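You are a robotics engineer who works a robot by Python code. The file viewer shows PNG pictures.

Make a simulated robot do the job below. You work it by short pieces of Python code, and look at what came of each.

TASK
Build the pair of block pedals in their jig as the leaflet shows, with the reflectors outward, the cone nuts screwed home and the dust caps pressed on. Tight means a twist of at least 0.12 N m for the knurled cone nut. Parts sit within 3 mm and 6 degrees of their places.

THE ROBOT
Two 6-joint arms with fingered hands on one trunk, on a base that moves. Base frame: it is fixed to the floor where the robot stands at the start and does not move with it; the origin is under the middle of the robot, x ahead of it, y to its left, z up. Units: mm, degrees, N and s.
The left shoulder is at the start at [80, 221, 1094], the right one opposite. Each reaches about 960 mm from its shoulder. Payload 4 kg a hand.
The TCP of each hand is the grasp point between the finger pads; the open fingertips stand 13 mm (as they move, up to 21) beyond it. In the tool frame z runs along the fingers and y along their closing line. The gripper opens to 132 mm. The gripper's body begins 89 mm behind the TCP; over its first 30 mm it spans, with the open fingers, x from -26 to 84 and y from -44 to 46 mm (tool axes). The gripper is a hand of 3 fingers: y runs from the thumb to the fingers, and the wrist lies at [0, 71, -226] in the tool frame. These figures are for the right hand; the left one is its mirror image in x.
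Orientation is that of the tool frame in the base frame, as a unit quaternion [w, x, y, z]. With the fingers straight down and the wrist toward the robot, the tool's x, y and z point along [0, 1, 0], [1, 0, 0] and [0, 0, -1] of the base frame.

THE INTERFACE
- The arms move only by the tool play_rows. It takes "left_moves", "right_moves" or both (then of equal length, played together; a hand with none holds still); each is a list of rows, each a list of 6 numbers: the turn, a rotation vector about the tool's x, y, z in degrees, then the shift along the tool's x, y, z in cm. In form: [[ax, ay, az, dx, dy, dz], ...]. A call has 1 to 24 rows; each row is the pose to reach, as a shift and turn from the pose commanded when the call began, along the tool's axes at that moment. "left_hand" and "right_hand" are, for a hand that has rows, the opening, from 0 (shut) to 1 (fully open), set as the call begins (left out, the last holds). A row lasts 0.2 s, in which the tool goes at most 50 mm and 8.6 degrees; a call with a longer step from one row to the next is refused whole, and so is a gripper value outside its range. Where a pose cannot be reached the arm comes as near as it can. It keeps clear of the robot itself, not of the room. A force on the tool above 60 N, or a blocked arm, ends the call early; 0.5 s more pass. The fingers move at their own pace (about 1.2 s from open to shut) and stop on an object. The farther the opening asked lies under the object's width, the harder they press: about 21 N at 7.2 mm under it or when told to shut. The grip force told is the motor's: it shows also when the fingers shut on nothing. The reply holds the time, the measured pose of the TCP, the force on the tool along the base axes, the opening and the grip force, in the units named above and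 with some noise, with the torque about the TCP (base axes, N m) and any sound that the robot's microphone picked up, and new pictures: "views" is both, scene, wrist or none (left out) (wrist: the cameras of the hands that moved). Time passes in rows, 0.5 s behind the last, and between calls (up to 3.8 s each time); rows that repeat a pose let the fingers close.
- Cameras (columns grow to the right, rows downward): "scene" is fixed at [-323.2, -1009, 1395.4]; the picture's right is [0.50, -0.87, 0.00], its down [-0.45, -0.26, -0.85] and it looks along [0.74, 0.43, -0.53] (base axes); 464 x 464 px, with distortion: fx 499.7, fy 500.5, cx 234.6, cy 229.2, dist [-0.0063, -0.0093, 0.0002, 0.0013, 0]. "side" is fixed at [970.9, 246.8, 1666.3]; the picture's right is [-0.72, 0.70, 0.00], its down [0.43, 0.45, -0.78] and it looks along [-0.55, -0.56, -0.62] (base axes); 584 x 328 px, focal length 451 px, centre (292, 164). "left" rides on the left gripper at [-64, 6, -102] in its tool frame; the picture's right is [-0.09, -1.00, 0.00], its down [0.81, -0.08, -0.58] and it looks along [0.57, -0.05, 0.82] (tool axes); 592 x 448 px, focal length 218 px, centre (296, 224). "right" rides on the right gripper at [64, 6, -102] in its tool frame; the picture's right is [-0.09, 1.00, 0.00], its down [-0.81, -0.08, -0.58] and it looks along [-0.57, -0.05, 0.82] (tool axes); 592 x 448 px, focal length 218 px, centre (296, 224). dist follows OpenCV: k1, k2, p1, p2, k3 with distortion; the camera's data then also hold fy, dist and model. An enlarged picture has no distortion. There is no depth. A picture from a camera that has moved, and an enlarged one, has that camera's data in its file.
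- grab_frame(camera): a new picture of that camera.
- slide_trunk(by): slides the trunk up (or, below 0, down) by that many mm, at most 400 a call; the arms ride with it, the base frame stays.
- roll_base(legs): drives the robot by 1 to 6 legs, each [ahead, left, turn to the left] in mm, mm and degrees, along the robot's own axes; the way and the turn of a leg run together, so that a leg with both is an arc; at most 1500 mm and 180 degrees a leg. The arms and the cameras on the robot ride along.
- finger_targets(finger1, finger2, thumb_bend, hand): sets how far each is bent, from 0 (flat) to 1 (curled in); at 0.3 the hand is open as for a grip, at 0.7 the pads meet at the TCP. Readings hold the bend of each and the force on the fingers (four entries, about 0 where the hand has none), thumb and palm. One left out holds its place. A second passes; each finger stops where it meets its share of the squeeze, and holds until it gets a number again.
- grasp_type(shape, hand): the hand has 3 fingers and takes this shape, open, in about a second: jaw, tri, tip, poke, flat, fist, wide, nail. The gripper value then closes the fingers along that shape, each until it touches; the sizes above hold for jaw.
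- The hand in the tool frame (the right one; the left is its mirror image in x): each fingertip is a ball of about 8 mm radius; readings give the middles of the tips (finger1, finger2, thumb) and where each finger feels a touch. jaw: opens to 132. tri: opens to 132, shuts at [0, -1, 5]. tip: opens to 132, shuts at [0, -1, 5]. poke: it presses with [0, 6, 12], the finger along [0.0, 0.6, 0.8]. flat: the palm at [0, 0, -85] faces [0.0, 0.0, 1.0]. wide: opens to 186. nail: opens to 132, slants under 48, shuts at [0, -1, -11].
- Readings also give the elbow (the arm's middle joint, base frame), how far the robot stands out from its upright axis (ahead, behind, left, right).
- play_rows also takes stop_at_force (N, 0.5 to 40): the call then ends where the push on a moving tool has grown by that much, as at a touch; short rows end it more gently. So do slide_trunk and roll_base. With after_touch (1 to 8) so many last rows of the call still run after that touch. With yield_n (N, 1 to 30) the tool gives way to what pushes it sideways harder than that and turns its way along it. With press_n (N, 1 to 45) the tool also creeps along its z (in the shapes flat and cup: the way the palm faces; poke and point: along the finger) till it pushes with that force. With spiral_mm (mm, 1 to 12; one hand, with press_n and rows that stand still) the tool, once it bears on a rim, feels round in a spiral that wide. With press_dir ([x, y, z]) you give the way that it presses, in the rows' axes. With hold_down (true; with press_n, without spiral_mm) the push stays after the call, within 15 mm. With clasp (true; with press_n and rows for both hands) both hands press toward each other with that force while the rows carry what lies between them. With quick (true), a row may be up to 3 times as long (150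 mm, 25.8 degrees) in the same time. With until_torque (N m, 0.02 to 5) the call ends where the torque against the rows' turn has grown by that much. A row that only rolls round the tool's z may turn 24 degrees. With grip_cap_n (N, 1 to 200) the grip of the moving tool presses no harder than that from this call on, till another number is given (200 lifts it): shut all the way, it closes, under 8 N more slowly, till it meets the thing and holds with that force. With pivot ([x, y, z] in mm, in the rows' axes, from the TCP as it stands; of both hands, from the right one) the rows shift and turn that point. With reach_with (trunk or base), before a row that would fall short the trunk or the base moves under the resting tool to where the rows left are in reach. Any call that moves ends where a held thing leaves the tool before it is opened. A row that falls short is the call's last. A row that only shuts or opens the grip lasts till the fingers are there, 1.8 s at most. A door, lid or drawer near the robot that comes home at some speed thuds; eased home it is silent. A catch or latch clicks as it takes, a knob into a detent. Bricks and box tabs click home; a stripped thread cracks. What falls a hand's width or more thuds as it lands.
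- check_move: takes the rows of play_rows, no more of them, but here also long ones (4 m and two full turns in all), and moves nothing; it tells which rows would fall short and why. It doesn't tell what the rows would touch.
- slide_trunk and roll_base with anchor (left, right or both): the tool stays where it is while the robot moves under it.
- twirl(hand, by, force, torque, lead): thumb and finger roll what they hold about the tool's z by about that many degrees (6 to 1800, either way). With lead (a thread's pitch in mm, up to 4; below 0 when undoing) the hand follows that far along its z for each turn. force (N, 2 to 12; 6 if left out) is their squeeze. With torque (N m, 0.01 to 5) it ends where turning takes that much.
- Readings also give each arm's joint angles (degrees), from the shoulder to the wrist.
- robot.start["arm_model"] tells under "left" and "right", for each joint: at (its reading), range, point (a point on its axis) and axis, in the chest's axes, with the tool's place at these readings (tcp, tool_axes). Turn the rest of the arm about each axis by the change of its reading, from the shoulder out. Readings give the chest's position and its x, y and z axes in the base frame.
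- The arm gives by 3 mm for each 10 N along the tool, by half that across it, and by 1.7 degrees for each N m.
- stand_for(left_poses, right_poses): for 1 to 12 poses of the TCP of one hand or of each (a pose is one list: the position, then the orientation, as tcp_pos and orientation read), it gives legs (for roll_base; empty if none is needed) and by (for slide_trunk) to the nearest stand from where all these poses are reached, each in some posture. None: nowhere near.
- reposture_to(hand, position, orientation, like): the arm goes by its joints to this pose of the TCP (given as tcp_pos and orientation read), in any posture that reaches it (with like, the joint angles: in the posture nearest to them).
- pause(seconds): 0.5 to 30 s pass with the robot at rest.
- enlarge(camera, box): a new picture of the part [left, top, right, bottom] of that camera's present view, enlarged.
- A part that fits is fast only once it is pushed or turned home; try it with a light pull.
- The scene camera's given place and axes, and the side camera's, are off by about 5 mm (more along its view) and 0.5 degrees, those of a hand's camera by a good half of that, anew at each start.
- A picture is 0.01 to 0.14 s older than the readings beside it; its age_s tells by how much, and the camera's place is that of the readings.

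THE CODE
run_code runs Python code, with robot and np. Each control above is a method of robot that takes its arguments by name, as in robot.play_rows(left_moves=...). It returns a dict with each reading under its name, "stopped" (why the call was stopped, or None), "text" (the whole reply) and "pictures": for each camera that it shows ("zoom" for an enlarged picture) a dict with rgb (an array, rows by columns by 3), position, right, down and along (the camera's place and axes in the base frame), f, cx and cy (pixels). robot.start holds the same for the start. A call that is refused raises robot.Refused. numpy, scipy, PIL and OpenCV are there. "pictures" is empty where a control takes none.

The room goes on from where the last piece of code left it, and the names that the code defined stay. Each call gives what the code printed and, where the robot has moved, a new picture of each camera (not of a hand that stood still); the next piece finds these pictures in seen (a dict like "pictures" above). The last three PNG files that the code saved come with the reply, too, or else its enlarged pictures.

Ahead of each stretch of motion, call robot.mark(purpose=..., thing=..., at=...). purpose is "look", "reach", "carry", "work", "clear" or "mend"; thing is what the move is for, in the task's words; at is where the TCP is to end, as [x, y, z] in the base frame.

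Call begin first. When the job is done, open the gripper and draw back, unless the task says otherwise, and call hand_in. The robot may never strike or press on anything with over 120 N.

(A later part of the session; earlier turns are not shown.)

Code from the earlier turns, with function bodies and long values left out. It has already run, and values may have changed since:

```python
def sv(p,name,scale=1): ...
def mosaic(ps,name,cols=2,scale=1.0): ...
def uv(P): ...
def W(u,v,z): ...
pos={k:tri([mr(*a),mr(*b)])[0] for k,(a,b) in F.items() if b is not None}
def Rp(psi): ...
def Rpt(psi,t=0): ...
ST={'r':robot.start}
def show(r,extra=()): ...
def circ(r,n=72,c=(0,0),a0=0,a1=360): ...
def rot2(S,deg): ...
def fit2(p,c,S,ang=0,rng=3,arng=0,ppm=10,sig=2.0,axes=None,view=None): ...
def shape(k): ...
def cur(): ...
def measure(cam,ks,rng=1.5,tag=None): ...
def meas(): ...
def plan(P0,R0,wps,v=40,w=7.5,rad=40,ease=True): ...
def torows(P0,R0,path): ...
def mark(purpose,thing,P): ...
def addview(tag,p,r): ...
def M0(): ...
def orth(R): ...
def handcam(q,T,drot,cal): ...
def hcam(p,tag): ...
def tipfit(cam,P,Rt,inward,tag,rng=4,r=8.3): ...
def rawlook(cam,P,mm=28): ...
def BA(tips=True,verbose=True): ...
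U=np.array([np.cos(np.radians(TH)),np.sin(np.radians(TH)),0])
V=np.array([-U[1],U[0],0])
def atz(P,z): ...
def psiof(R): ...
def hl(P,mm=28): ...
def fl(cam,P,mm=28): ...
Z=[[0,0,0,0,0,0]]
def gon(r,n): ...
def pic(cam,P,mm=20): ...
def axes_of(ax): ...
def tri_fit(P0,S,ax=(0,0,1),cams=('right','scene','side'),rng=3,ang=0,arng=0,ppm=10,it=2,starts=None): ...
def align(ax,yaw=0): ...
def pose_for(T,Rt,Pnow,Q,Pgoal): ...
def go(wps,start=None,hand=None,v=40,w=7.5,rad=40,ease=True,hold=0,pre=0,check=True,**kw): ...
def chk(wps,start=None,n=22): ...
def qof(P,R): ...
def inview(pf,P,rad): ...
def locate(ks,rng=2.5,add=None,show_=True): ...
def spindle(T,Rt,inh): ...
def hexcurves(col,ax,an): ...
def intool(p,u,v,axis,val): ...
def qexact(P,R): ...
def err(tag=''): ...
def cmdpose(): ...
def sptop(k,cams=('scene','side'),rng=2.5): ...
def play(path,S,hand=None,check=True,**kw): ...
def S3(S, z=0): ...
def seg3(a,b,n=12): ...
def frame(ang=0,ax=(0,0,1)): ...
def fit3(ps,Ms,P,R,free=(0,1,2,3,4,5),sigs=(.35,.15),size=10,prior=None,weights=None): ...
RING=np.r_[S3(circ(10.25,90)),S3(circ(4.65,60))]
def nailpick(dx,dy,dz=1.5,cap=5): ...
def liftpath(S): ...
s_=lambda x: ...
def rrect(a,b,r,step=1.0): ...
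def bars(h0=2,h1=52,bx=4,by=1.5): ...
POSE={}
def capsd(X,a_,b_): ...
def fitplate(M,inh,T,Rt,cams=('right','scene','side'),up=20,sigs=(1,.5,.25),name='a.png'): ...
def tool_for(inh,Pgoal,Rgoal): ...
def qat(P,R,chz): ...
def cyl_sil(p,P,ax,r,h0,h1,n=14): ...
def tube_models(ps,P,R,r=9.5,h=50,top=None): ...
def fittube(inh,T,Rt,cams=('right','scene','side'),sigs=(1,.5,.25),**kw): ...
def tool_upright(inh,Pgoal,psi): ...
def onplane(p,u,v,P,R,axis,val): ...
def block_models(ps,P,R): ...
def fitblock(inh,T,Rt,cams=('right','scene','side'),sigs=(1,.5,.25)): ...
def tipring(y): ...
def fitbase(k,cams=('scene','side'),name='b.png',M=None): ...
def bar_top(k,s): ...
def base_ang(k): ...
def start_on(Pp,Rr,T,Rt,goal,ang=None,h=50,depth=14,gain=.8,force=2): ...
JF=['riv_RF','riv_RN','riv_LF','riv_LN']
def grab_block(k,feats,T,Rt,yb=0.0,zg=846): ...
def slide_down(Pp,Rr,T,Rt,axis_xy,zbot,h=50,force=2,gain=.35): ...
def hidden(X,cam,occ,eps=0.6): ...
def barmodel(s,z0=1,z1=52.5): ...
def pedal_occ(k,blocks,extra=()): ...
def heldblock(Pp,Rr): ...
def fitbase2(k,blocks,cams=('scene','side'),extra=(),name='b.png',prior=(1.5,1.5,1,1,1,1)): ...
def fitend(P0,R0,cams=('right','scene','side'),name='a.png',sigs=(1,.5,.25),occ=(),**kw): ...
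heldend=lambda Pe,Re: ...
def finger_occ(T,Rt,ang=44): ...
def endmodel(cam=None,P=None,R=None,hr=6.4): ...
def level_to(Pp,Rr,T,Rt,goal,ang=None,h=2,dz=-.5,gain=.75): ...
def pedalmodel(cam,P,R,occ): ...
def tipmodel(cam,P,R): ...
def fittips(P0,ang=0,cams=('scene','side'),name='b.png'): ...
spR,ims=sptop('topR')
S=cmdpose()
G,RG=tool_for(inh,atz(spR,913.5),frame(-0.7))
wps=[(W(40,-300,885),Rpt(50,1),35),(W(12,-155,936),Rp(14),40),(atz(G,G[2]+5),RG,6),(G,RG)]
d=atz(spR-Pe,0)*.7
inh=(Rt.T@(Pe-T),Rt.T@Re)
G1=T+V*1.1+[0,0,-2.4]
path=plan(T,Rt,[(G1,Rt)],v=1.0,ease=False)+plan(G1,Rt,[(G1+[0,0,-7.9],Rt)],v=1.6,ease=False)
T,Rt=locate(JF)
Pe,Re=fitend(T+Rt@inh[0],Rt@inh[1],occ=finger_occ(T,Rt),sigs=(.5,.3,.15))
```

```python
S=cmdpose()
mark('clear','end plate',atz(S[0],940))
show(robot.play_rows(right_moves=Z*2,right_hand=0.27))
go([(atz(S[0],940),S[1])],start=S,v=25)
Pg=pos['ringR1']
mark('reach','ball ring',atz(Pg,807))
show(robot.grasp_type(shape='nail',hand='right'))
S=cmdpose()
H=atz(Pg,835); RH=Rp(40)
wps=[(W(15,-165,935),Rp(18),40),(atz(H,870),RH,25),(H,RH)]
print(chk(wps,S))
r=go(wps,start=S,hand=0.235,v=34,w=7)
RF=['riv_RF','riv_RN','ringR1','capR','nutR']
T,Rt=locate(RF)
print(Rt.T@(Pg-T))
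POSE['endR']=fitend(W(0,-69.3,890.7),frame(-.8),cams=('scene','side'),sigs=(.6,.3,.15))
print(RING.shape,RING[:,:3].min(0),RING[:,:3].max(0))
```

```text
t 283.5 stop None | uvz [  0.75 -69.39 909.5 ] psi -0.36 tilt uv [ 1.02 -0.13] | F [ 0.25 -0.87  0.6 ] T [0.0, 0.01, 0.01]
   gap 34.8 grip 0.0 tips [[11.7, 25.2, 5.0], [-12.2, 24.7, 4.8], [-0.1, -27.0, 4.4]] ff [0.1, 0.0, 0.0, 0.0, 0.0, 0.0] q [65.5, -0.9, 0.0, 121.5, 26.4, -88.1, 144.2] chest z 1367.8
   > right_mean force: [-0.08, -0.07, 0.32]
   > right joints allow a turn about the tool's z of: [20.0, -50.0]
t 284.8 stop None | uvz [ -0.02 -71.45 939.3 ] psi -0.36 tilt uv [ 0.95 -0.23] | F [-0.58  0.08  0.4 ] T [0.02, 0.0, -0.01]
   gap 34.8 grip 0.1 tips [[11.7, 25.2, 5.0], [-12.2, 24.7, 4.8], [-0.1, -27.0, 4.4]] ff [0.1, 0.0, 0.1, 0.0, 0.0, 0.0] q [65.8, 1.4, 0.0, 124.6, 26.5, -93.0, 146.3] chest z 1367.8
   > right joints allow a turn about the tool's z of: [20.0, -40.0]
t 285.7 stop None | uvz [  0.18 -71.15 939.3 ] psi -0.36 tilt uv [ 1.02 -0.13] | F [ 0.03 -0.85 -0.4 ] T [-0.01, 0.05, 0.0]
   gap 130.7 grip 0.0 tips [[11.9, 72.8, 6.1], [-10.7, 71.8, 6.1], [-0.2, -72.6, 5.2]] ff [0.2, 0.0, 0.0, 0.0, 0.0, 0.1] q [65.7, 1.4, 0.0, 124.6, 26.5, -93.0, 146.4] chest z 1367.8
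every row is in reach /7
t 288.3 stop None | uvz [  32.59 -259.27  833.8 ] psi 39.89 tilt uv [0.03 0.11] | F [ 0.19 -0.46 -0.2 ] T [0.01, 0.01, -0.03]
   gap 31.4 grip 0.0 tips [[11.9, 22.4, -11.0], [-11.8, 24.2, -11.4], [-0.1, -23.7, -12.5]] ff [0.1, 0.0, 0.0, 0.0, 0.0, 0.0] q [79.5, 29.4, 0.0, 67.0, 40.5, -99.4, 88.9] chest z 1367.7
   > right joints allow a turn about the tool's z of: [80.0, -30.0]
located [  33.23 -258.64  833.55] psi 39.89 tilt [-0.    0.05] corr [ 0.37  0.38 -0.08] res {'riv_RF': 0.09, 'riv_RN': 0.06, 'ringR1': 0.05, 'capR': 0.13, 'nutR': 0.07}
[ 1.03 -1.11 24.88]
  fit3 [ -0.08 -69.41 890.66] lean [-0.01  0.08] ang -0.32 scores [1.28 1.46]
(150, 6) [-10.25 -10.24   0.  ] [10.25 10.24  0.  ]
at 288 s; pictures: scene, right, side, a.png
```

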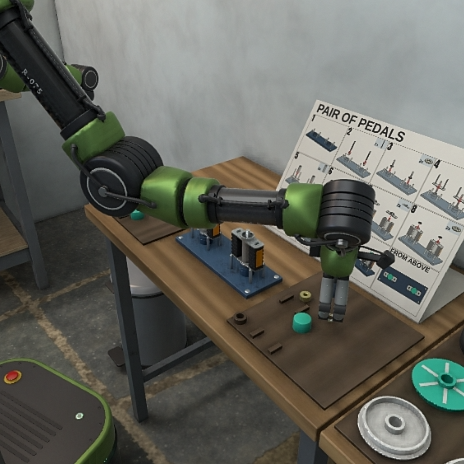

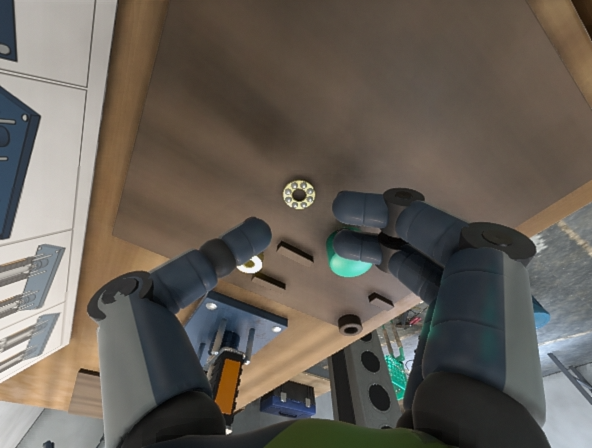

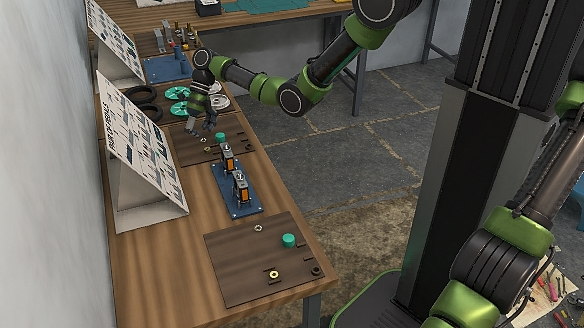

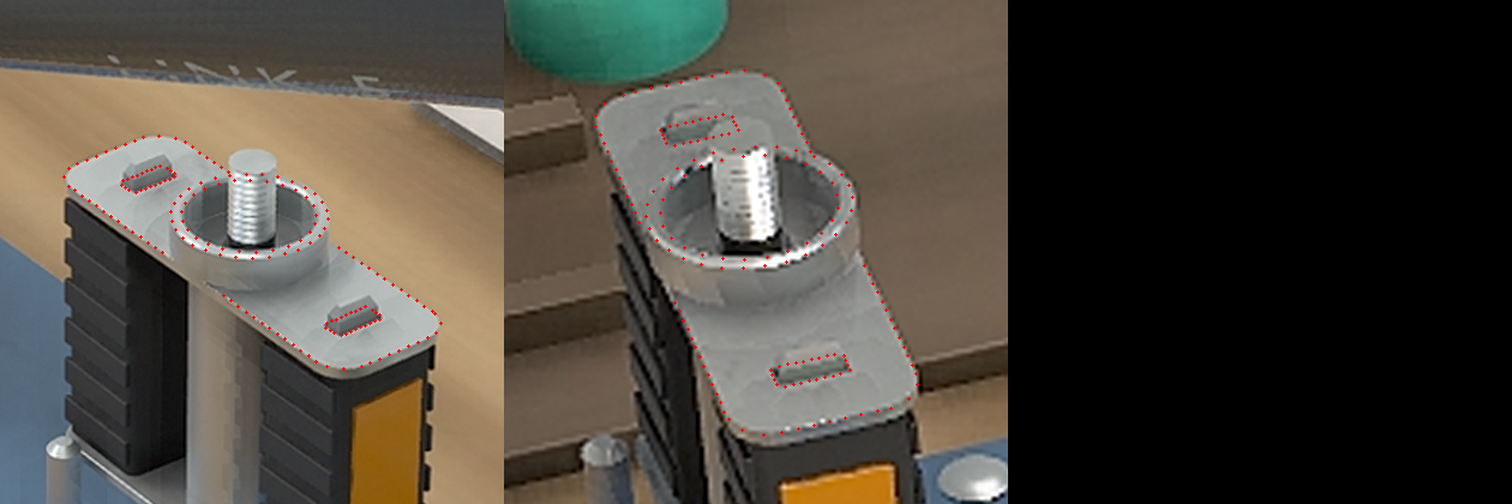

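```python
def ringpick(k,feats,T,Rt):
    Pg=pos[k]; G=atz(Pg-Rt@[0.3,0.8,0],807.5); G=T+np.r_[(G-T)[:2]*.7,(G-T)[2]]
    go([(G,Rt)],start=(T,Rt),v=9)
    T,Rt=locate(feats); d=Rt.T@(Pg-T); print('ring in tool',d)
    assert abs(d[0])<2.5 and abs(d[1]-.8)<2.5
    dx,dy=((d[0]-.3)*.5,(d[1]-.8)*.5) if np.hypot(d[0]-.3,d[1]-.8)>1.1 else (0,0)
    r=nailpick(float(dx),float(dy))
    T,Rt=locate([f for f in feats if f!=k])
    return T,Rt
def fitring(P0,R0,T,Rt,cams=('right','scene','side'),sigs=(.7,.3,.15),name='a.png',occ=None):
    pp=[pic(c,P0,20) for c in cams]; occ=finger_occ(T,Rt,20) if occ is None else occ; Ms=[]; w=[]
    for p in pp:
        M=RING[~hidden(P0+RING[:,:3]@R0.T,p['position'],occ)] if len(occ) else RING
        w.append(min(1,len(M)/60)); Ms.append(M if len(M)>5 else RING)
    Pp,Rr,im=fit3(pp,Ms,P0,R0,free=(0,1,2,3,4),sigs=sigs,size=10,weights=w); mosaic(im,name,3,1.2); print('  in tool',Rt.T@(Pp-T),np.round(w,2)); return Pp,Rr,(Rt.T@(Pp-T),Rt.T@Rr)
T,Rt=ringpick('ringR1',RF,T,Rt)
Pp,Rr,inh=fitring(T+Rt@[.5,.8,-3.6],frame(0),T,Rt)
```

```text
t 289.9 stop None | uvz [  34.04 -259.1   809.2 ] psi 39.89 tilt uv [0.03 0.11] | F [ 0.22 -0.02  0.3 ] T [0.01, -0.01, 0.01]
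   gap 31.4 grip 0.0 tips [[11.9, 22.4, -11.0], [-11.8, 24.2, -11.4], [-0.1, -23.7, -12.5]] ff [0.1, 0.0, 0.0, 0.0, 0.1, 0.1] q [79.4, 29.7, 0.0, 62.3, 40.1, -95.9, 86.1] chest z 1367.7
   > right joints allow a turn about the tool's z of: [80.0, -50.0]
located [  34.54 -258.87  808.45] psi 39.92 tilt [ 0.   -0.01] corr [ 0.17  0.13 -0.54] res {'riv_RF': 0.17, 'riv_RN': 0.05, 'ringR1': 0.06, 'capR': 0.16, 'nutR': 0.02}
ring in tool [-0.01 -0.27 -0.22]
t 291.1 stop None | uvz [  35.05 -258.14  804.6 ] psi 39.79 tilt uv [0.17 0.2 ] | F [-0.56  0.31  1.9 ] T [0.0, -0.06, 0.03]
   gap 30.8 grip 0.0 tips [[11.9, 22.4, -11.0], [-11.8, 24.2, -11.4], [-0.1, -23.7, -12.5]] ff [0.0, 0.0, 0.0, 0.0, 3.2, 0.0] q [79.4, 29.8, 0.0, 61.5, 40.2, -95.3, 85.6] chest z 1367.8
   > right_mean force: [0.02, -0.23, 1.22]
   > right_touch: [-, -, [1.0, -22.9, -2.5]]
   > right joints allow a turn about the tool's z of: [80.0, -60.0]
t 292.8 stop None | uvz [  35.07 -258.45  804.3 ] psi 39.79 tilt uv [0.03 0.11] | F [-0.66 -0.49  2.8 ] T [0.03, -0.04, -0.01]
   gap 10.0 grip 5.5 tips [[11.9, 11.7, -11.4], [-12.3, 11.6, -10.9], [0.2, -12.6, -13.0]] ff [2.7, 2.4, 0.1, 0.1, 5.0, 0.0] q [79.4, 29.8, 0.0, 61.4, 40.1, -95.2, 85.6] chest z 1367.7
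   > right_mean force: [0.0, 0.23, 2.59]
   > right_touch: [[7.4, 6.8, -3.9], [-6.9, 7.2, -4.6], [0.3, -8.6, -6.9]]
   > right joints allow a turn about the tool's z of: [80.0, -60.0]
located [  34.97 -258.14  803.79] psi 39.87 tilt [0.04 0.09] corr [-0.06  0.37 -0.38] res {'riv_RN': 0.08, 'capR': 0.07, 'nutR': 0.06}
  fit3 [  34.63 -257.69  808.58] lean [-0.95 -0.38] ang -0.00 scores [2.08 0.58 2.28]
  in tool [-0.57 -0.04 -4.79] [1.  0.  0.8]
at 293 s; pictures: scene, right, side, a.png
```

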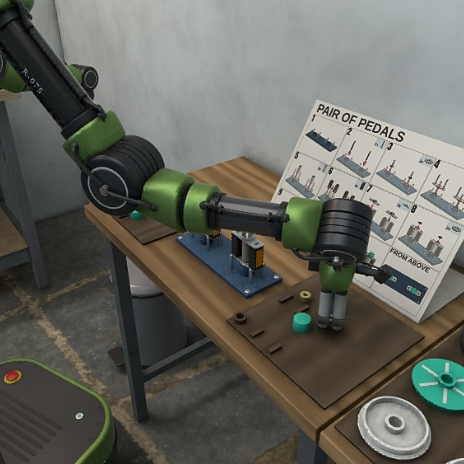

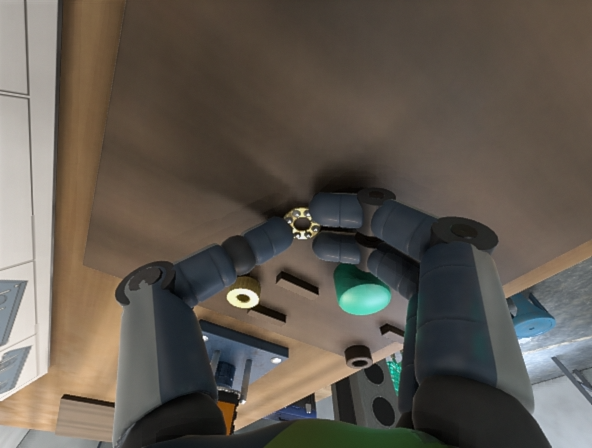

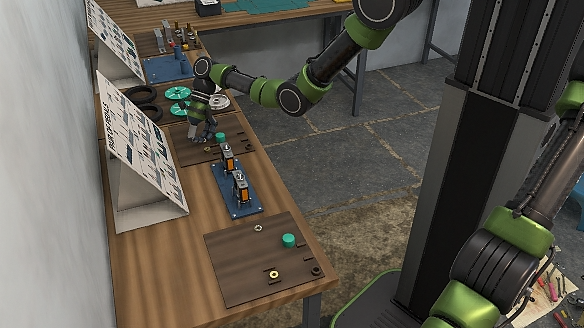

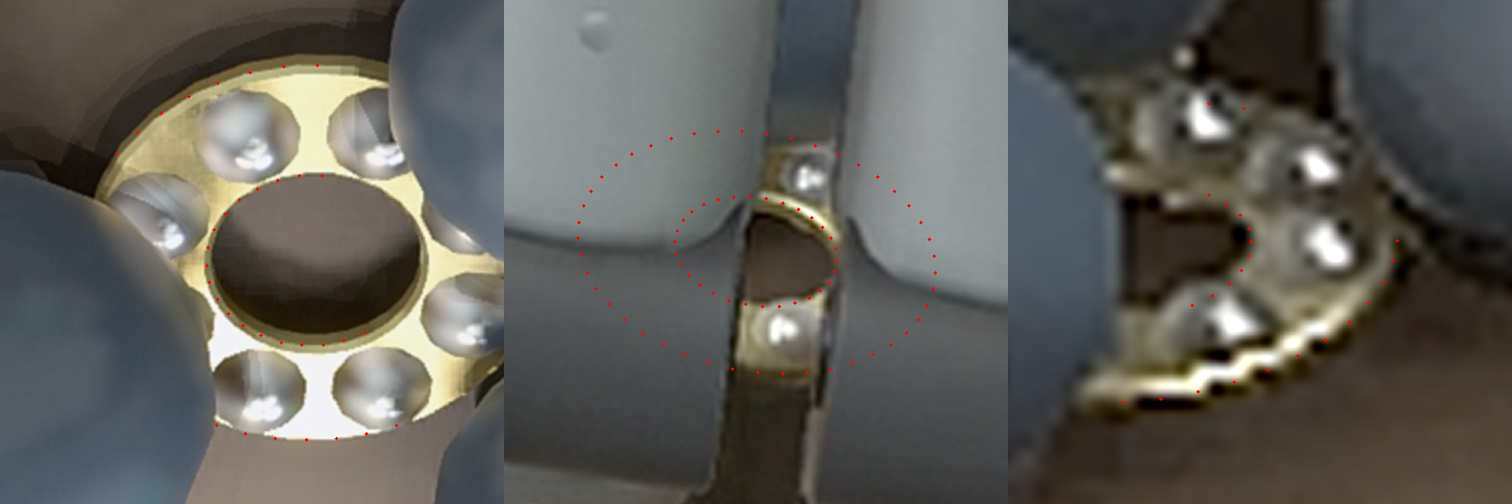

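```python
S=cmdpose()
spR,ims=sptop('topR')
mark('carry','ball ring',atz(spR,897))
L=liftpath(S)
inh0=(np.array([0,.4,-3.8]),inh[1])
RG=Rp(2); G=atz(spR,915.5)-RG@inh0[0]
wps=[(W(30,-235,875),Rp(36),30),(W(6,-115,924),Rp(8),30),(atz(G,G[2]+6),RG,6),(G,RG)]
print(chk(wps,L[-1]))
path=L+plan(*L[-1],wps,v=32,w=7)
r=play(path,S)
T,Rt=locate(JF)
Pp,Rr,inh=fitring(T+Rt@inh0[0],frame(0),T,Rt,sigs=(1,.5,.2)); print(uv(spR))
```

```text
fit [ -0.13 -72.07 906.31] miss [0.29 0.29] ang [0.0, 0.0] score [0.22, 0.4]
every row is in reach /7
t 296.0 stop None | uvz [ -0.53 -73.61 912.1 ] psi 2.02 tilt uv [-0.06 -0.1 ] | F [-0.46 -0.19 -0.1 ] T [-0.03, 0.0, 0.0]
   gap 8.9 grip 4.7 tips [[12.3, 11.0, -10.3], [-12.3, 11.6, -10.9], [0.3, -11.8, -14.4]] ff [2.1, 1.8, 0.0, 0.0, 3.0, 0.0] q [65.8, 0.4, 0.0, 121.0, 27.2, -90.7, 142.5] chest z 1367.7
   > right_touch: [[7.0, 5.9, -3.4], [-7.7, 6.3, -2.7], [-2.9, -9.3, -3.2]]
   > right joints allow a turn about the tool's z of: [30.0, -40.0]
located [ -0.25 -72.75 912.13] psi 2.04 tilt [-0.13 -0.18] corr [0.33 0.59 0.07] res {'riv_RF': 0.01, 'riv_RN': 0.11, 'riv_LF': 0.04, 'riv_LN': 0.06}
  fit3 [ -0.16 -72.21 916.58] lean [-0.55 15.81] ang 0.08 scores [1.29 0.31 0.73]
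  in tool [-0.53 -0.09 -4.46] [1. 0. 1.]
[ -0.13 -72.07 906.31]
at 296 s; pictures: scene, right, side, a.png
```

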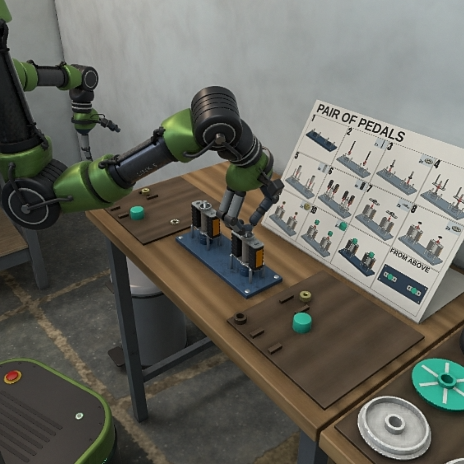

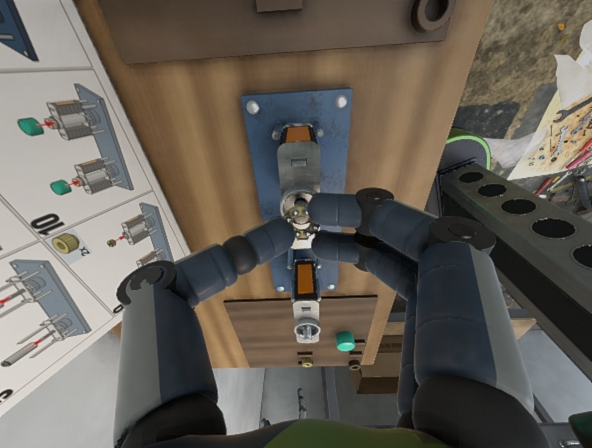

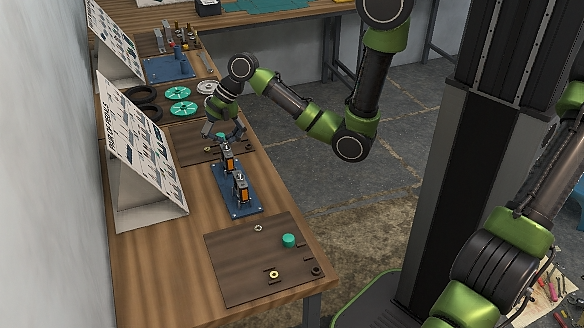

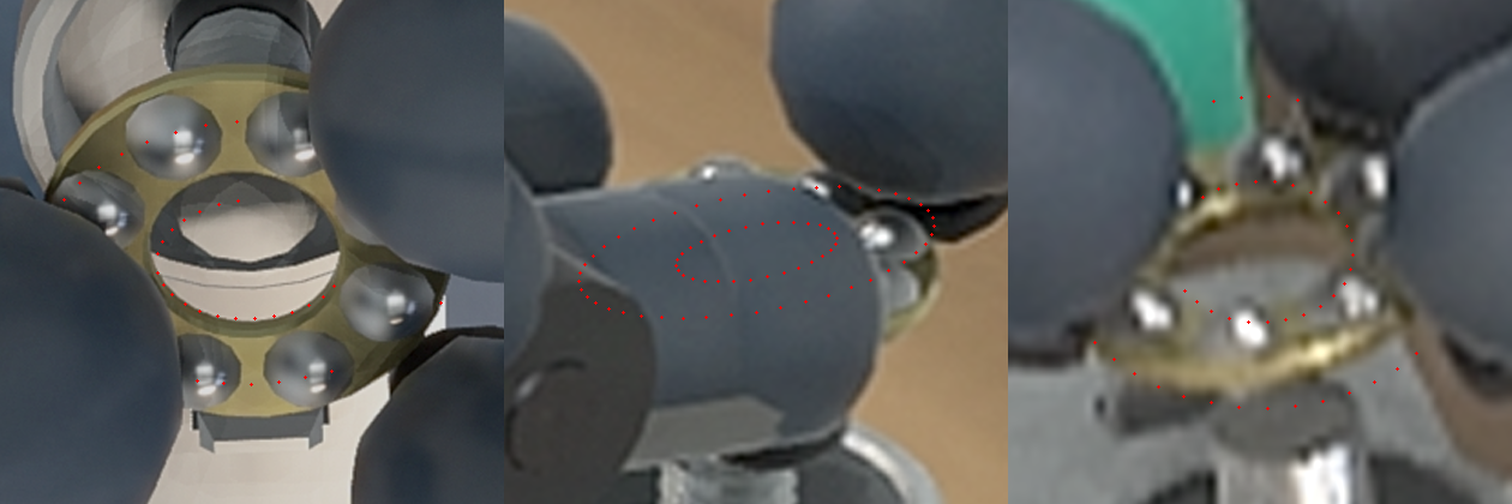

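```python
import io,contextlib
def lean_frame(a,b): return frame(0,np.tan(np.radians(a))*U+np.tan(np.radians(b))*V+np.array([0,0,1.]))
def ringsearch(P0,T,Rt,tilts,cams=('right','scene','side'),name='a.png'):
    pp=[pic(c,P0,20) for c in cams]; occ=[('cyl',T+Rt@(t+np.array([0,np.sign(t[1])*9,-3.2])),Rt@np.array([[1,0,0],np.cross([0,np.sign(t[1])*.94,-.34],[1,0,0]),[0,np.sign(t[1])*.94,-.34]]).T,8.6,17) for t in np.array(ST['r']['right_fingertips'],float)]
    res=[]
    for a,b in tilts:
        R0=lean_frame(a,b); Ms=[];w=[]
        for p in pp:
            M=RING[~hidden(P0+RING[:,:3]@R0.T,p['position'],occ)]; w.append(min(1,len(M)/60)); Ms.append(M if len(M)>5 else RING)
        f=io.StringIO()
        with contextlib.redirect_stdout(f): Pp,Rr,im=fit3(pp,Ms,P0,R0,free=(0,1,2,3,4),sigs=(.6,.3,.15),size=10,weights=w)
        sc=np.array(f.getvalue().split('scores')[1].strip(' []\n').split(),float); res.append((sc@np.array(w)/sum(w),Pp,Rr,im,f.getvalue()))
    res.sort(key=lambda x:-x[0])
    for x in res[:3]: print(round(x[0],3),x[4],end='')
    _,Pp,Rr,im,_=res[0]; mosaic(im,name,3,1.2); print('  in tool',Rt.T@(Pp-T)); return Pp,Rr,(Rt.T@(Pp-T),Rt.T@Rr)
Pp,Rr,inh=ringsearch(T+Rt@[0,.3,-3.6],T,Rt,[(0,-8),(0,-16),(0,-24),(8,-12),(-8,-12),(0,0)])
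p=fl('scene',W(0,-70,905),18); sv(p,'b.png',1.2)
```

```text
1.305   fit3 [  0.11 -72.45 915.72] lean [2.97 1.67] ang -0.04 scores [1.67 0.44 0.94]
1.295   fit3 [  0.11 -72.45 915.72] lean [2.73 1.68] ang -0.23 scores [1.7  0.99 0.94]
1.195   fit3 [ -0.   -71.68 914.12] lean [ 0.48 -7.5 ] ang 1.32 scores [1.53 0.99 0.89]
  in tool [-0.28 -0.36 -3.59]
at 296 s; pictures: a.png, b.png
```

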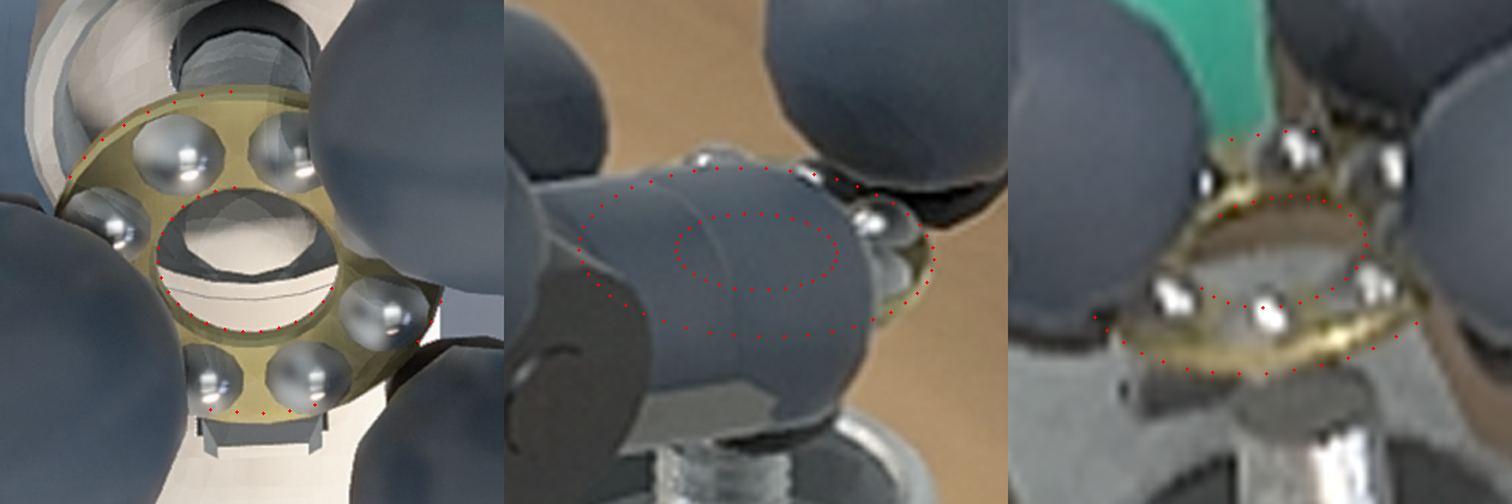

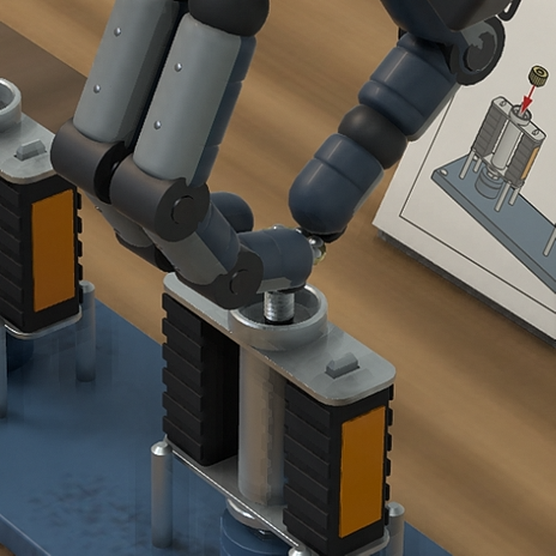

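```python
def sp_through(P0,Pp,Rr,cams=('right','side'),name='b.png'):
    pp=[pic(c,P0,14) for c in cams]; Ms=[]
    C=S3(circ(3.97,72))
    for p in pp:
        X=P0+C[:,:3]@frame(0).T; d=p['position']-X; t=((Pp-Rr[:,2]*.6-X)@Rr[:,2])/(d@Rr[:,2]); rad=np.linalg.norm(X+d*t[:,None]-Pp,axis=1)
        M=C[(rad<4.0)|(rad>11)]; Ms.append(M if len(M)>6 else C)
    P,R,im=fit3(pp,Ms,P0,frame(0),free=(0,1),sigs=(.3,.15)); mosaic(im,name,3,1.2); return P
spR=sp_through(W(0.05,-69.8,907.72),Pp,Rr)
```

```text
fit3 [  0.   -69.93 907.72] lean [0. 0.] ang 0.00 scores [2.43 1.31]
at 296 s; pictures: b.png
```

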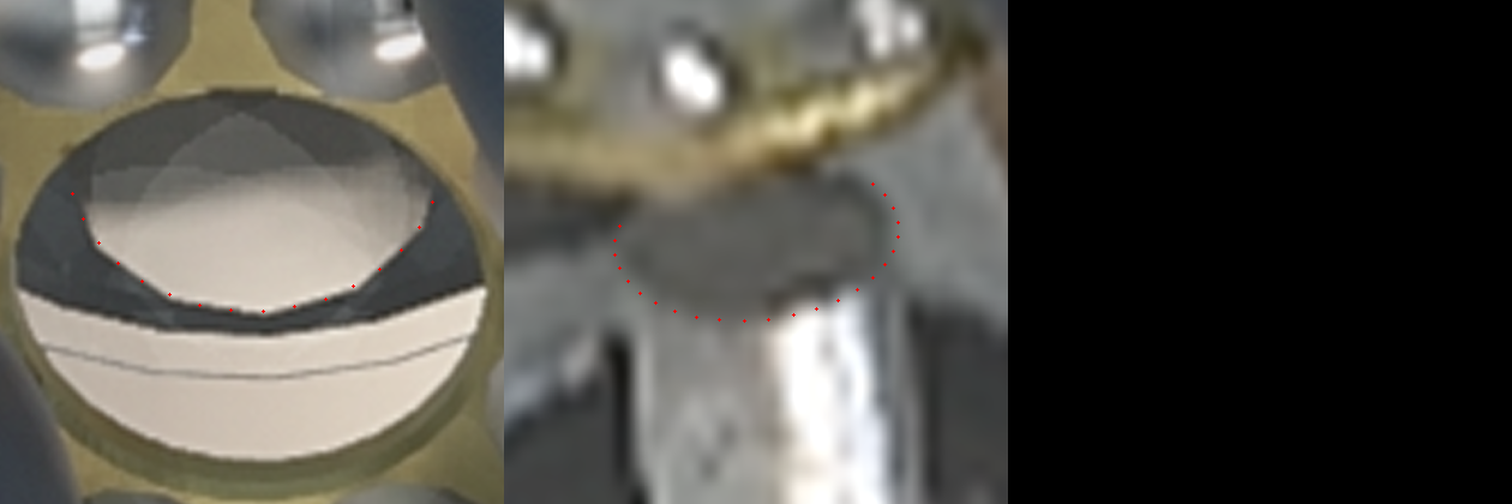

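```python
d=atz(spR-Pp,0)*.8
r=play(plan(T,Rt,[(T+d+[0,0,-3.6],Rt)],v=1.5,ease=False),(T,Rt),stop_at_force=2)
T,Rt=locate(JF)
Pp,Rr,inh=ringsearch(T+Rt@inh[0],T,Rt,[(3,1.7),(0,0)])
```

```text
t 297.1 stop None | uvz [  0.06 -70.33 908.4 ] psi 2.12 tilt uv [-0.06 -0.1 ] | F [-0.32 -0.02  0.7 ] T [-0.02, -0.03, 0.01]
   gap 8.9 grip 4.5 tips [[11.8, 10.7, -10.9], [-12.3, 11.6, -10.9], [0.3, -11.8, -14.4]] ff [2.4, 1.6, 0.1, 0.0, 3.0, 0.1] q [65.5, 0.0, 0.0, 120.8, 27.0, -90.0, 142.4] chest z 1367.7
   > right_touch: [[6.6, 5.4, -3.1], [-7.3, 6.2, -3.3], [-3.2, -10.1, -4.4]]
   > right joints allow a turn about the tool's z of: [30.0, -40.0]
located [  0.23 -70.38 908.29] psi 2.13 tilt [-0.18 -0.24] corr [-0.37  0.2   0.02] res {'riv_RF': 0.1, 'riv_RN': 0.05, 'riv_LF': 0.05, 'riv_LN': 0.02}
1.36   fit3 [  0.54 -70.   911.58] lean [ 2.28 -2.77] ang 0.12 scores [1.5  0.47 1.22]
1.36   fit3 [  0.54 -70.   911.58] lean [ 2.35 -2.79] ang 0.06 scores [1.49 0.47 1.23]
  in tool [-0.35 -0.31 -3.3 ]
at 297 s; pictures: scene, right, side, a.png
```

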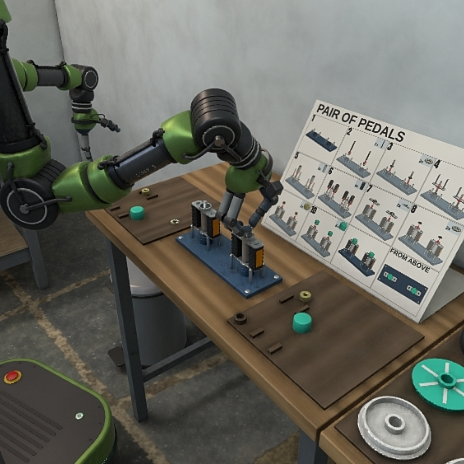

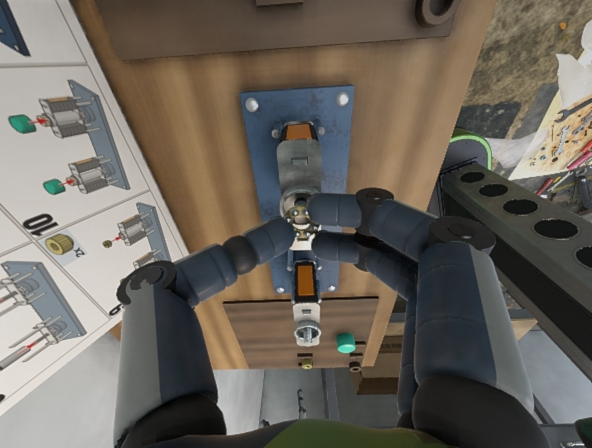

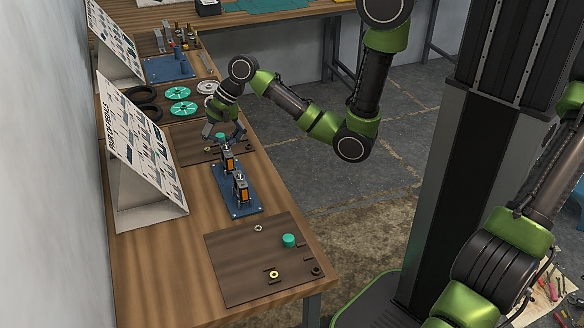

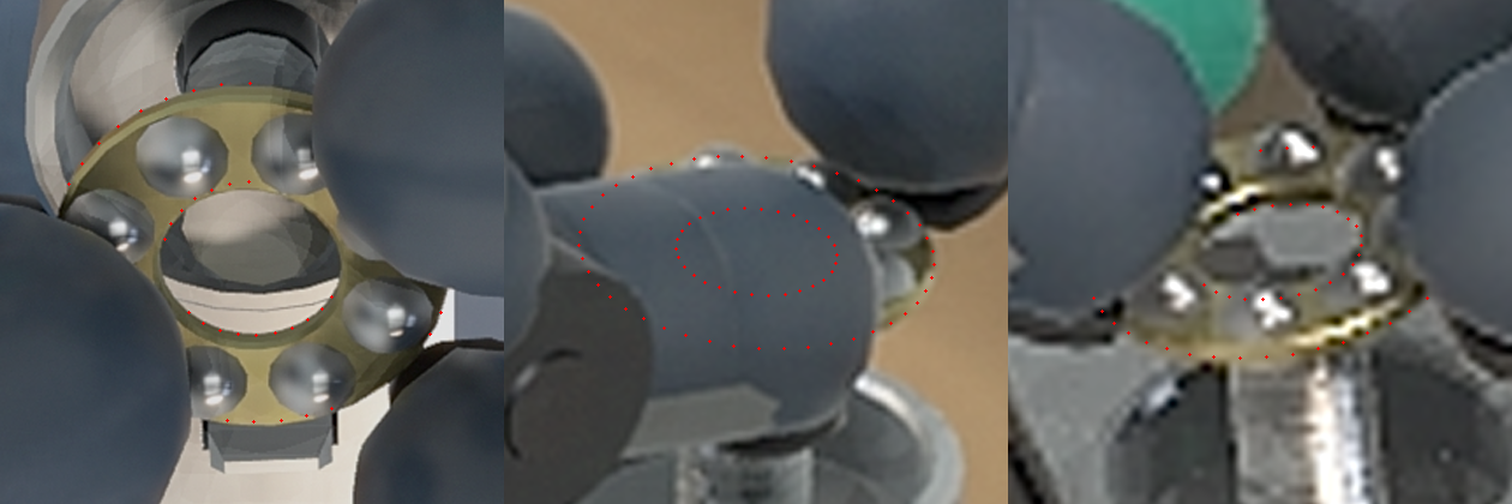

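```python
G1=T+U*(-.25)+[0,0,-1.5]
path=plan(T,Rt,[(G1,Rt)],v=.9,ease=False)+plan(G1,Rt,[(atz(G1,897.2),Rt)],v=1.9,ease=False)
r=play(path,(T,Rt),stop_at_force=1.8)
T,Rt=locate(JF)
Pp,Rr,inh=ringsearch(T+Rt@inh[0],T,Rt,[(3,0),(0,0)])
```

```text
t 299.1 stop None | uvz [ -0.39 -70.3  896.7 ] psi 2.12 tilt uv [-0.06 -0.1 ] | F [-0.28 -0.88 -0.2 ] T [0.01, -0.01, 0.02]
   gap 8.2 grip 3.8 tips [[11.8, 10.7, -10.9], [-13.0, 10.8, -10.9], [0.2, -13.1, -13.7]] ff [1.5, 0.8, 0.1, 0.0, 1.8, 0.0] q [65.5, -0.9, 0.0, 119.7, 27.0, -88.2, 141.5] chest z 1367.7
   > right_touch: [[7.0, 5.0, -2.8], [-6.8, 6.9, -2.6], [-2.1, -9.5, -3.2]]
   > right joints allow a turn about the tool's z of: [30.0, -50.0]
located [ -0.63 -69.5  896.61] psi 2.09 tilt [-0.06 -0.13] corr [-0.23  0.69 -0.2 ] res {'riv_RF': 0.07, 'riv_RN': 0.1, 'riv_LF': 0.12, 'riv_LN': 0.1}
1.07   fit3 [  1.71 -68.83 900.55] lean [3.38 3.88] ang -0.11 scores [0.63 0.4  1.51]
1.06   fit3 [  1.8  -68.82 900.51] lean [2.95 3.86] ang -0.20 scores [0.62 0.39 1.5 ]
  in tool [-0.57 -2.36 -3.95]
at 299 s; pictures: scene, right, side, a.png
```

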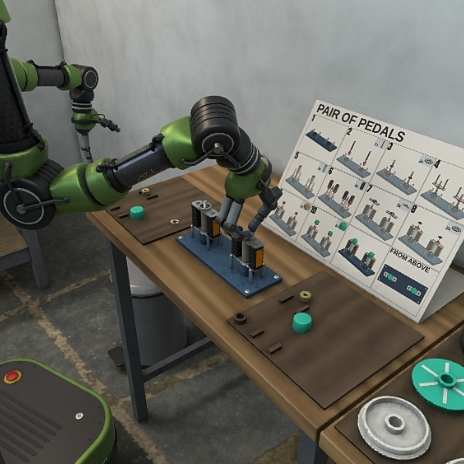

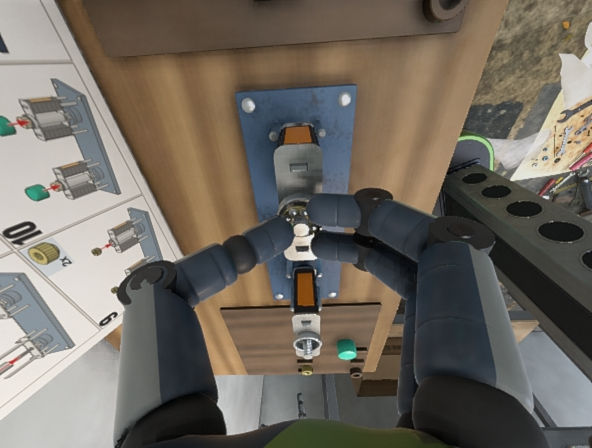

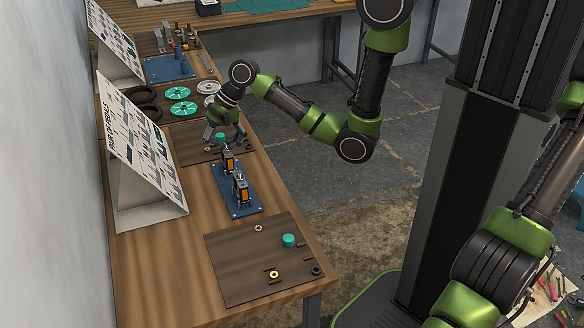

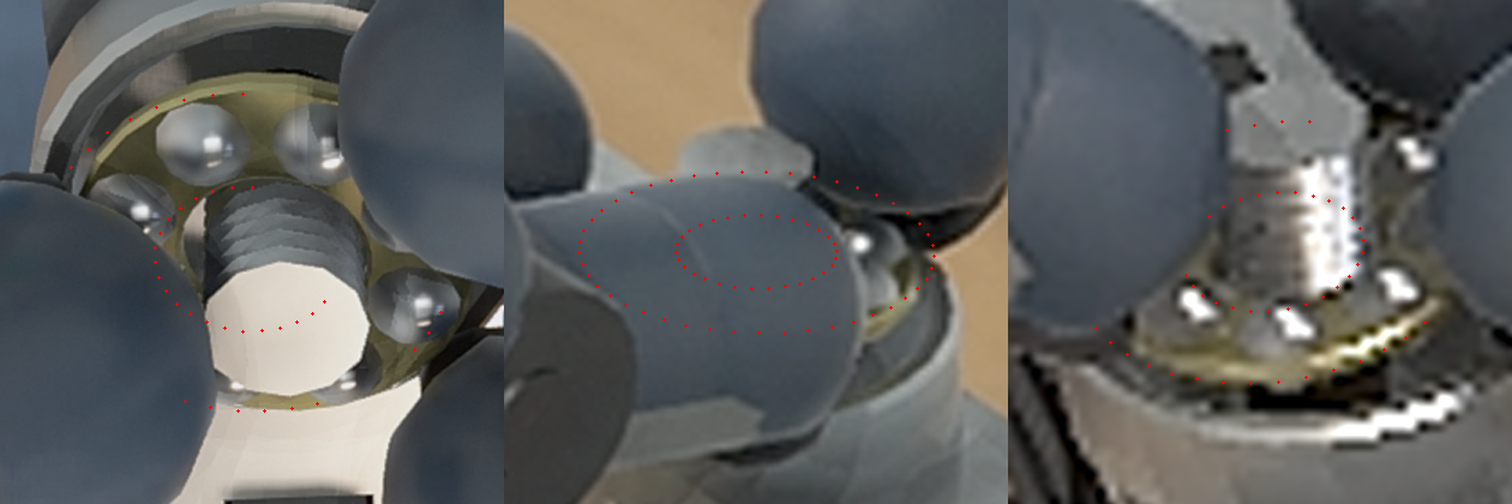

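```python
S=cmdpose()
Pg=pos['ringL1']; RH=Rp(47); H=atz(Pg,835)
wps=[(atz(S[0],930),S[1],14),(W(5,100,932),Rp(32),30),(W(-5,178,915),RH,25),(H,RH)]
c=chk(wps,S); print(c); assert 'every row' in c
mark('clear','ball ring',atz(S[0],930))
show(robot.play_rows(right_moves=Z*2,right_hand=0.235))
mark('reach','ball ring',atz(Pg,807))
r=go(wps,start=S,v=38,w=7.5)
LF=['riv_LF','riv_LN','ringL1','capL','nutL']
T,Rt=locate(LF)
print(Rt.T@(Pg-T))
ims=[fl(c,W(0,-70,897),20) for c in('scene','side')]; mosaic(ims,'a.png',2,1.3)
```

```text
every row is in reach /10
t 300.5 stop None | uvz [ -0.68 -70.64 896.7 ] psi 2.12 tilt uv [-0.06 -0.1 ] | F [0.2 0.3 0.4] T [0.0, 0.03, -0.04]
   gap 30.3 grip 0.1 tips [[11.6, 22.7, -11.4], [-11.6, 22.7, -9.7], [0.6, -25.0, -11.3]] ff [0.1, 0.0, 0.0, 0.1, 0.0, 0.1] q [65.5, -0.9, 0.0, 119.7, 27.1, -88.2, 141.5] chest z 1367.7
   > right_mean force: [0.21, 0.08, -0.04]
   > right joints allow a turn about the tool's z of: [30.0, -50.0]
t 303.4 stop None | uvz [ -8.25 183.64 834.2 ] psi 47.14 tilt uv [-0.25 -0.07] | F [-0.45  0.03 -0.7 ] T [0.0, -0.04, 0.0]
   gap 30.3 grip 0.0 tips [[11.6, 22.7, -11.4], [-11.6, 22.7, -9.7], [0.6, -25.0, -11.3]] ff [0.0, 0.0, 0.0, 0.0, 0.0, 0.1] q [29.8, -15.8, 0.0, 122.8, 31.8, -82.3, 128.5] chest z 1367.5
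   > right joints allow a turn about the tool's z of: [30.0, -50.0]
located [ -9.45 184.38 834.04] psi 46.93 tilt [-0.06 -0.11] corr [-0.98  0.99 -0.19] res {'riv_LF': 0.12, 'riv_LN': 0.12, 'ringL1': 0.15, 'capL': 0.21}
[ 0.74  0.95 25.34]
at 303 s; pictures: scene, right, side, a.png
```

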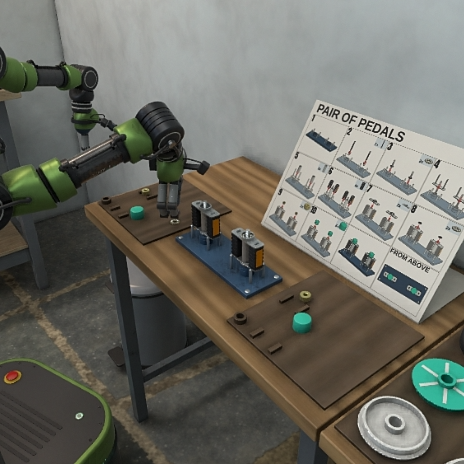

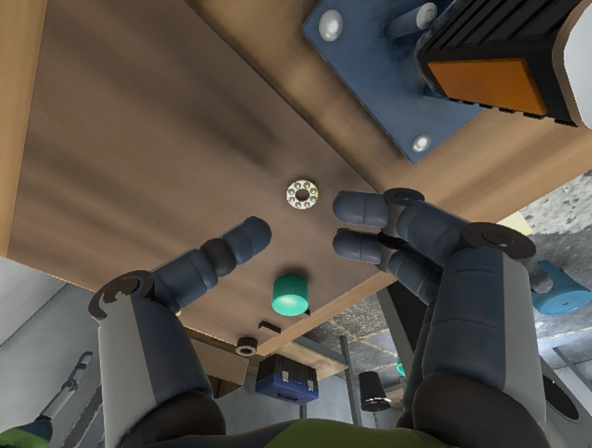

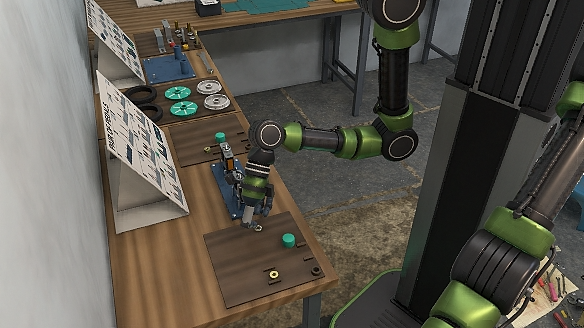

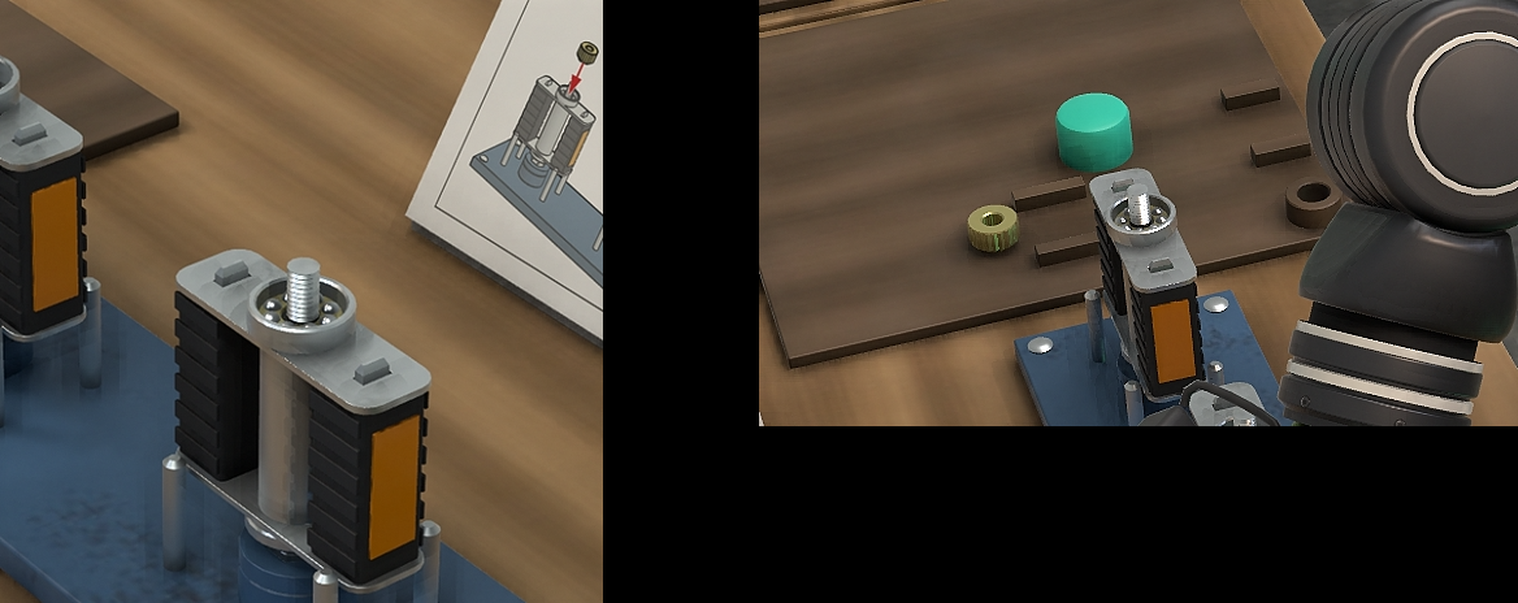

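```python
spL,ims=sptop('topL',cams=('scene','side'))
mosaic(ims,'b.png',2)
T,Rt=ringpick('ringL1',LF,T,Rt)
Pp,Rr,inh=ringsearch(T+Rt@[0,.3,-4.3],T,Rt,[(0,0)])
```

```text
fit [  0.85  71.72 906.44] miss [0.27 0.27] ang [0.0, 0.0] score [0.53, 0.67]
t 304.9 stop None | uvz [ -9.19 183.57 808.5 ] psi 47.14 tilt uv [-0.25 -0.07] | F [ 0.38 -0.38 -0.2 ] T [-0.03, -0.01, 0.0]
   gap 30.3 grip 0.1 tips [[11.6, 22.7, -11.4], [-11.6, 22.7, -9.7], [0.6, -25.0, -11.3]] ff [0.0, 0.0, 0.0, 0.1, 0.0, 0.1] q [29.9, -16.4, 0.0, 119.0, 32.2, -78.6, 125.9] chest z 1367.5
   > right joints allow a turn about the tool's z of: [30.0, -50.0]
located [ -9.37 183.46 808.3 ] psi 47.00 tilt [-0.11 -0.03] corr [-0.57  0.04 -0.15] res {'riv_LN': 0.09, 'ringL1': 0.12, 'capL': 0.02}
ring in tool [ 0.06  0.39 -0.39]
t 305.7 stop None | uvz [ -8.97 183.56 805.1 ] psi 47.14 tilt uv [-0.13 -0.09] | F [-0.38  1.68  1.5 ] T [0.03, -0.04, -0.02]
   gap 30.4 grip 0.1 tips [[11.6, 22.7, -11.4], [-11.6, 22.7, -9.7], [0.6, -25.0, -11.3]] ff [0.0, 0.0, 0.0, 0.1, 1.2, 0.0] q [29.9, -16.4, 0.0, 118.4, 32.3, -78.0, 125.6] chest z 1367.5
   > right_mean force: [-0.09, -0.14, -0.19]
   > right_touch: [-, -, [0.1, -24.0, -1.1]]
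   > right joints allow a turn about the tool's z of: [30.0, -50.0]
t 307.5 stop None | uvz [ -9.42 183.59 805.2 ] psi 47.14 tilt uv [-0.11  0.02] | F [0.23 0.75 3.  ] T [0.0, -0.01, 0.0]
   gap 8.3 grip 5.0 tips [[12.3, 11.9, -11.3], [-11.2, 11.3, -10.8], [0.3, -12.2, -12.3]] ff [3.4, 3.0, 0.0, 0.0, 7.0, 0.0] q [29.9, -16.4, 0.0, 118.4, 32.3, -77.9, 125.6] chest z 1367.6
   > right_mean force: [0.02, 0.04, 3.05]
   > right_touch: [[7.3, 6.8, -2.0], [-7.4, 7.2, -3.3], [-1.0, -8.8, -4.6]]
   > right joints allow a turn about the tool's z of: [30.0, -50.0]
located [ -9.37 183.74 804.91] psi 46.95 tilt [ 0.02 -0.13] corr [-0.05  0.12 -0.39] res {'riv_LN': 0.13, 'capL': 0.12}
1.891   fit3 [ -9.69 183.66 808.82] lean [0.53 0.64] ang -0.00 scores [2.03 0.29 2.19]
  in tool [-0.17  0.28 -3.91]
at 308 s; pictures: scene, right, side, b.png, a.png
```

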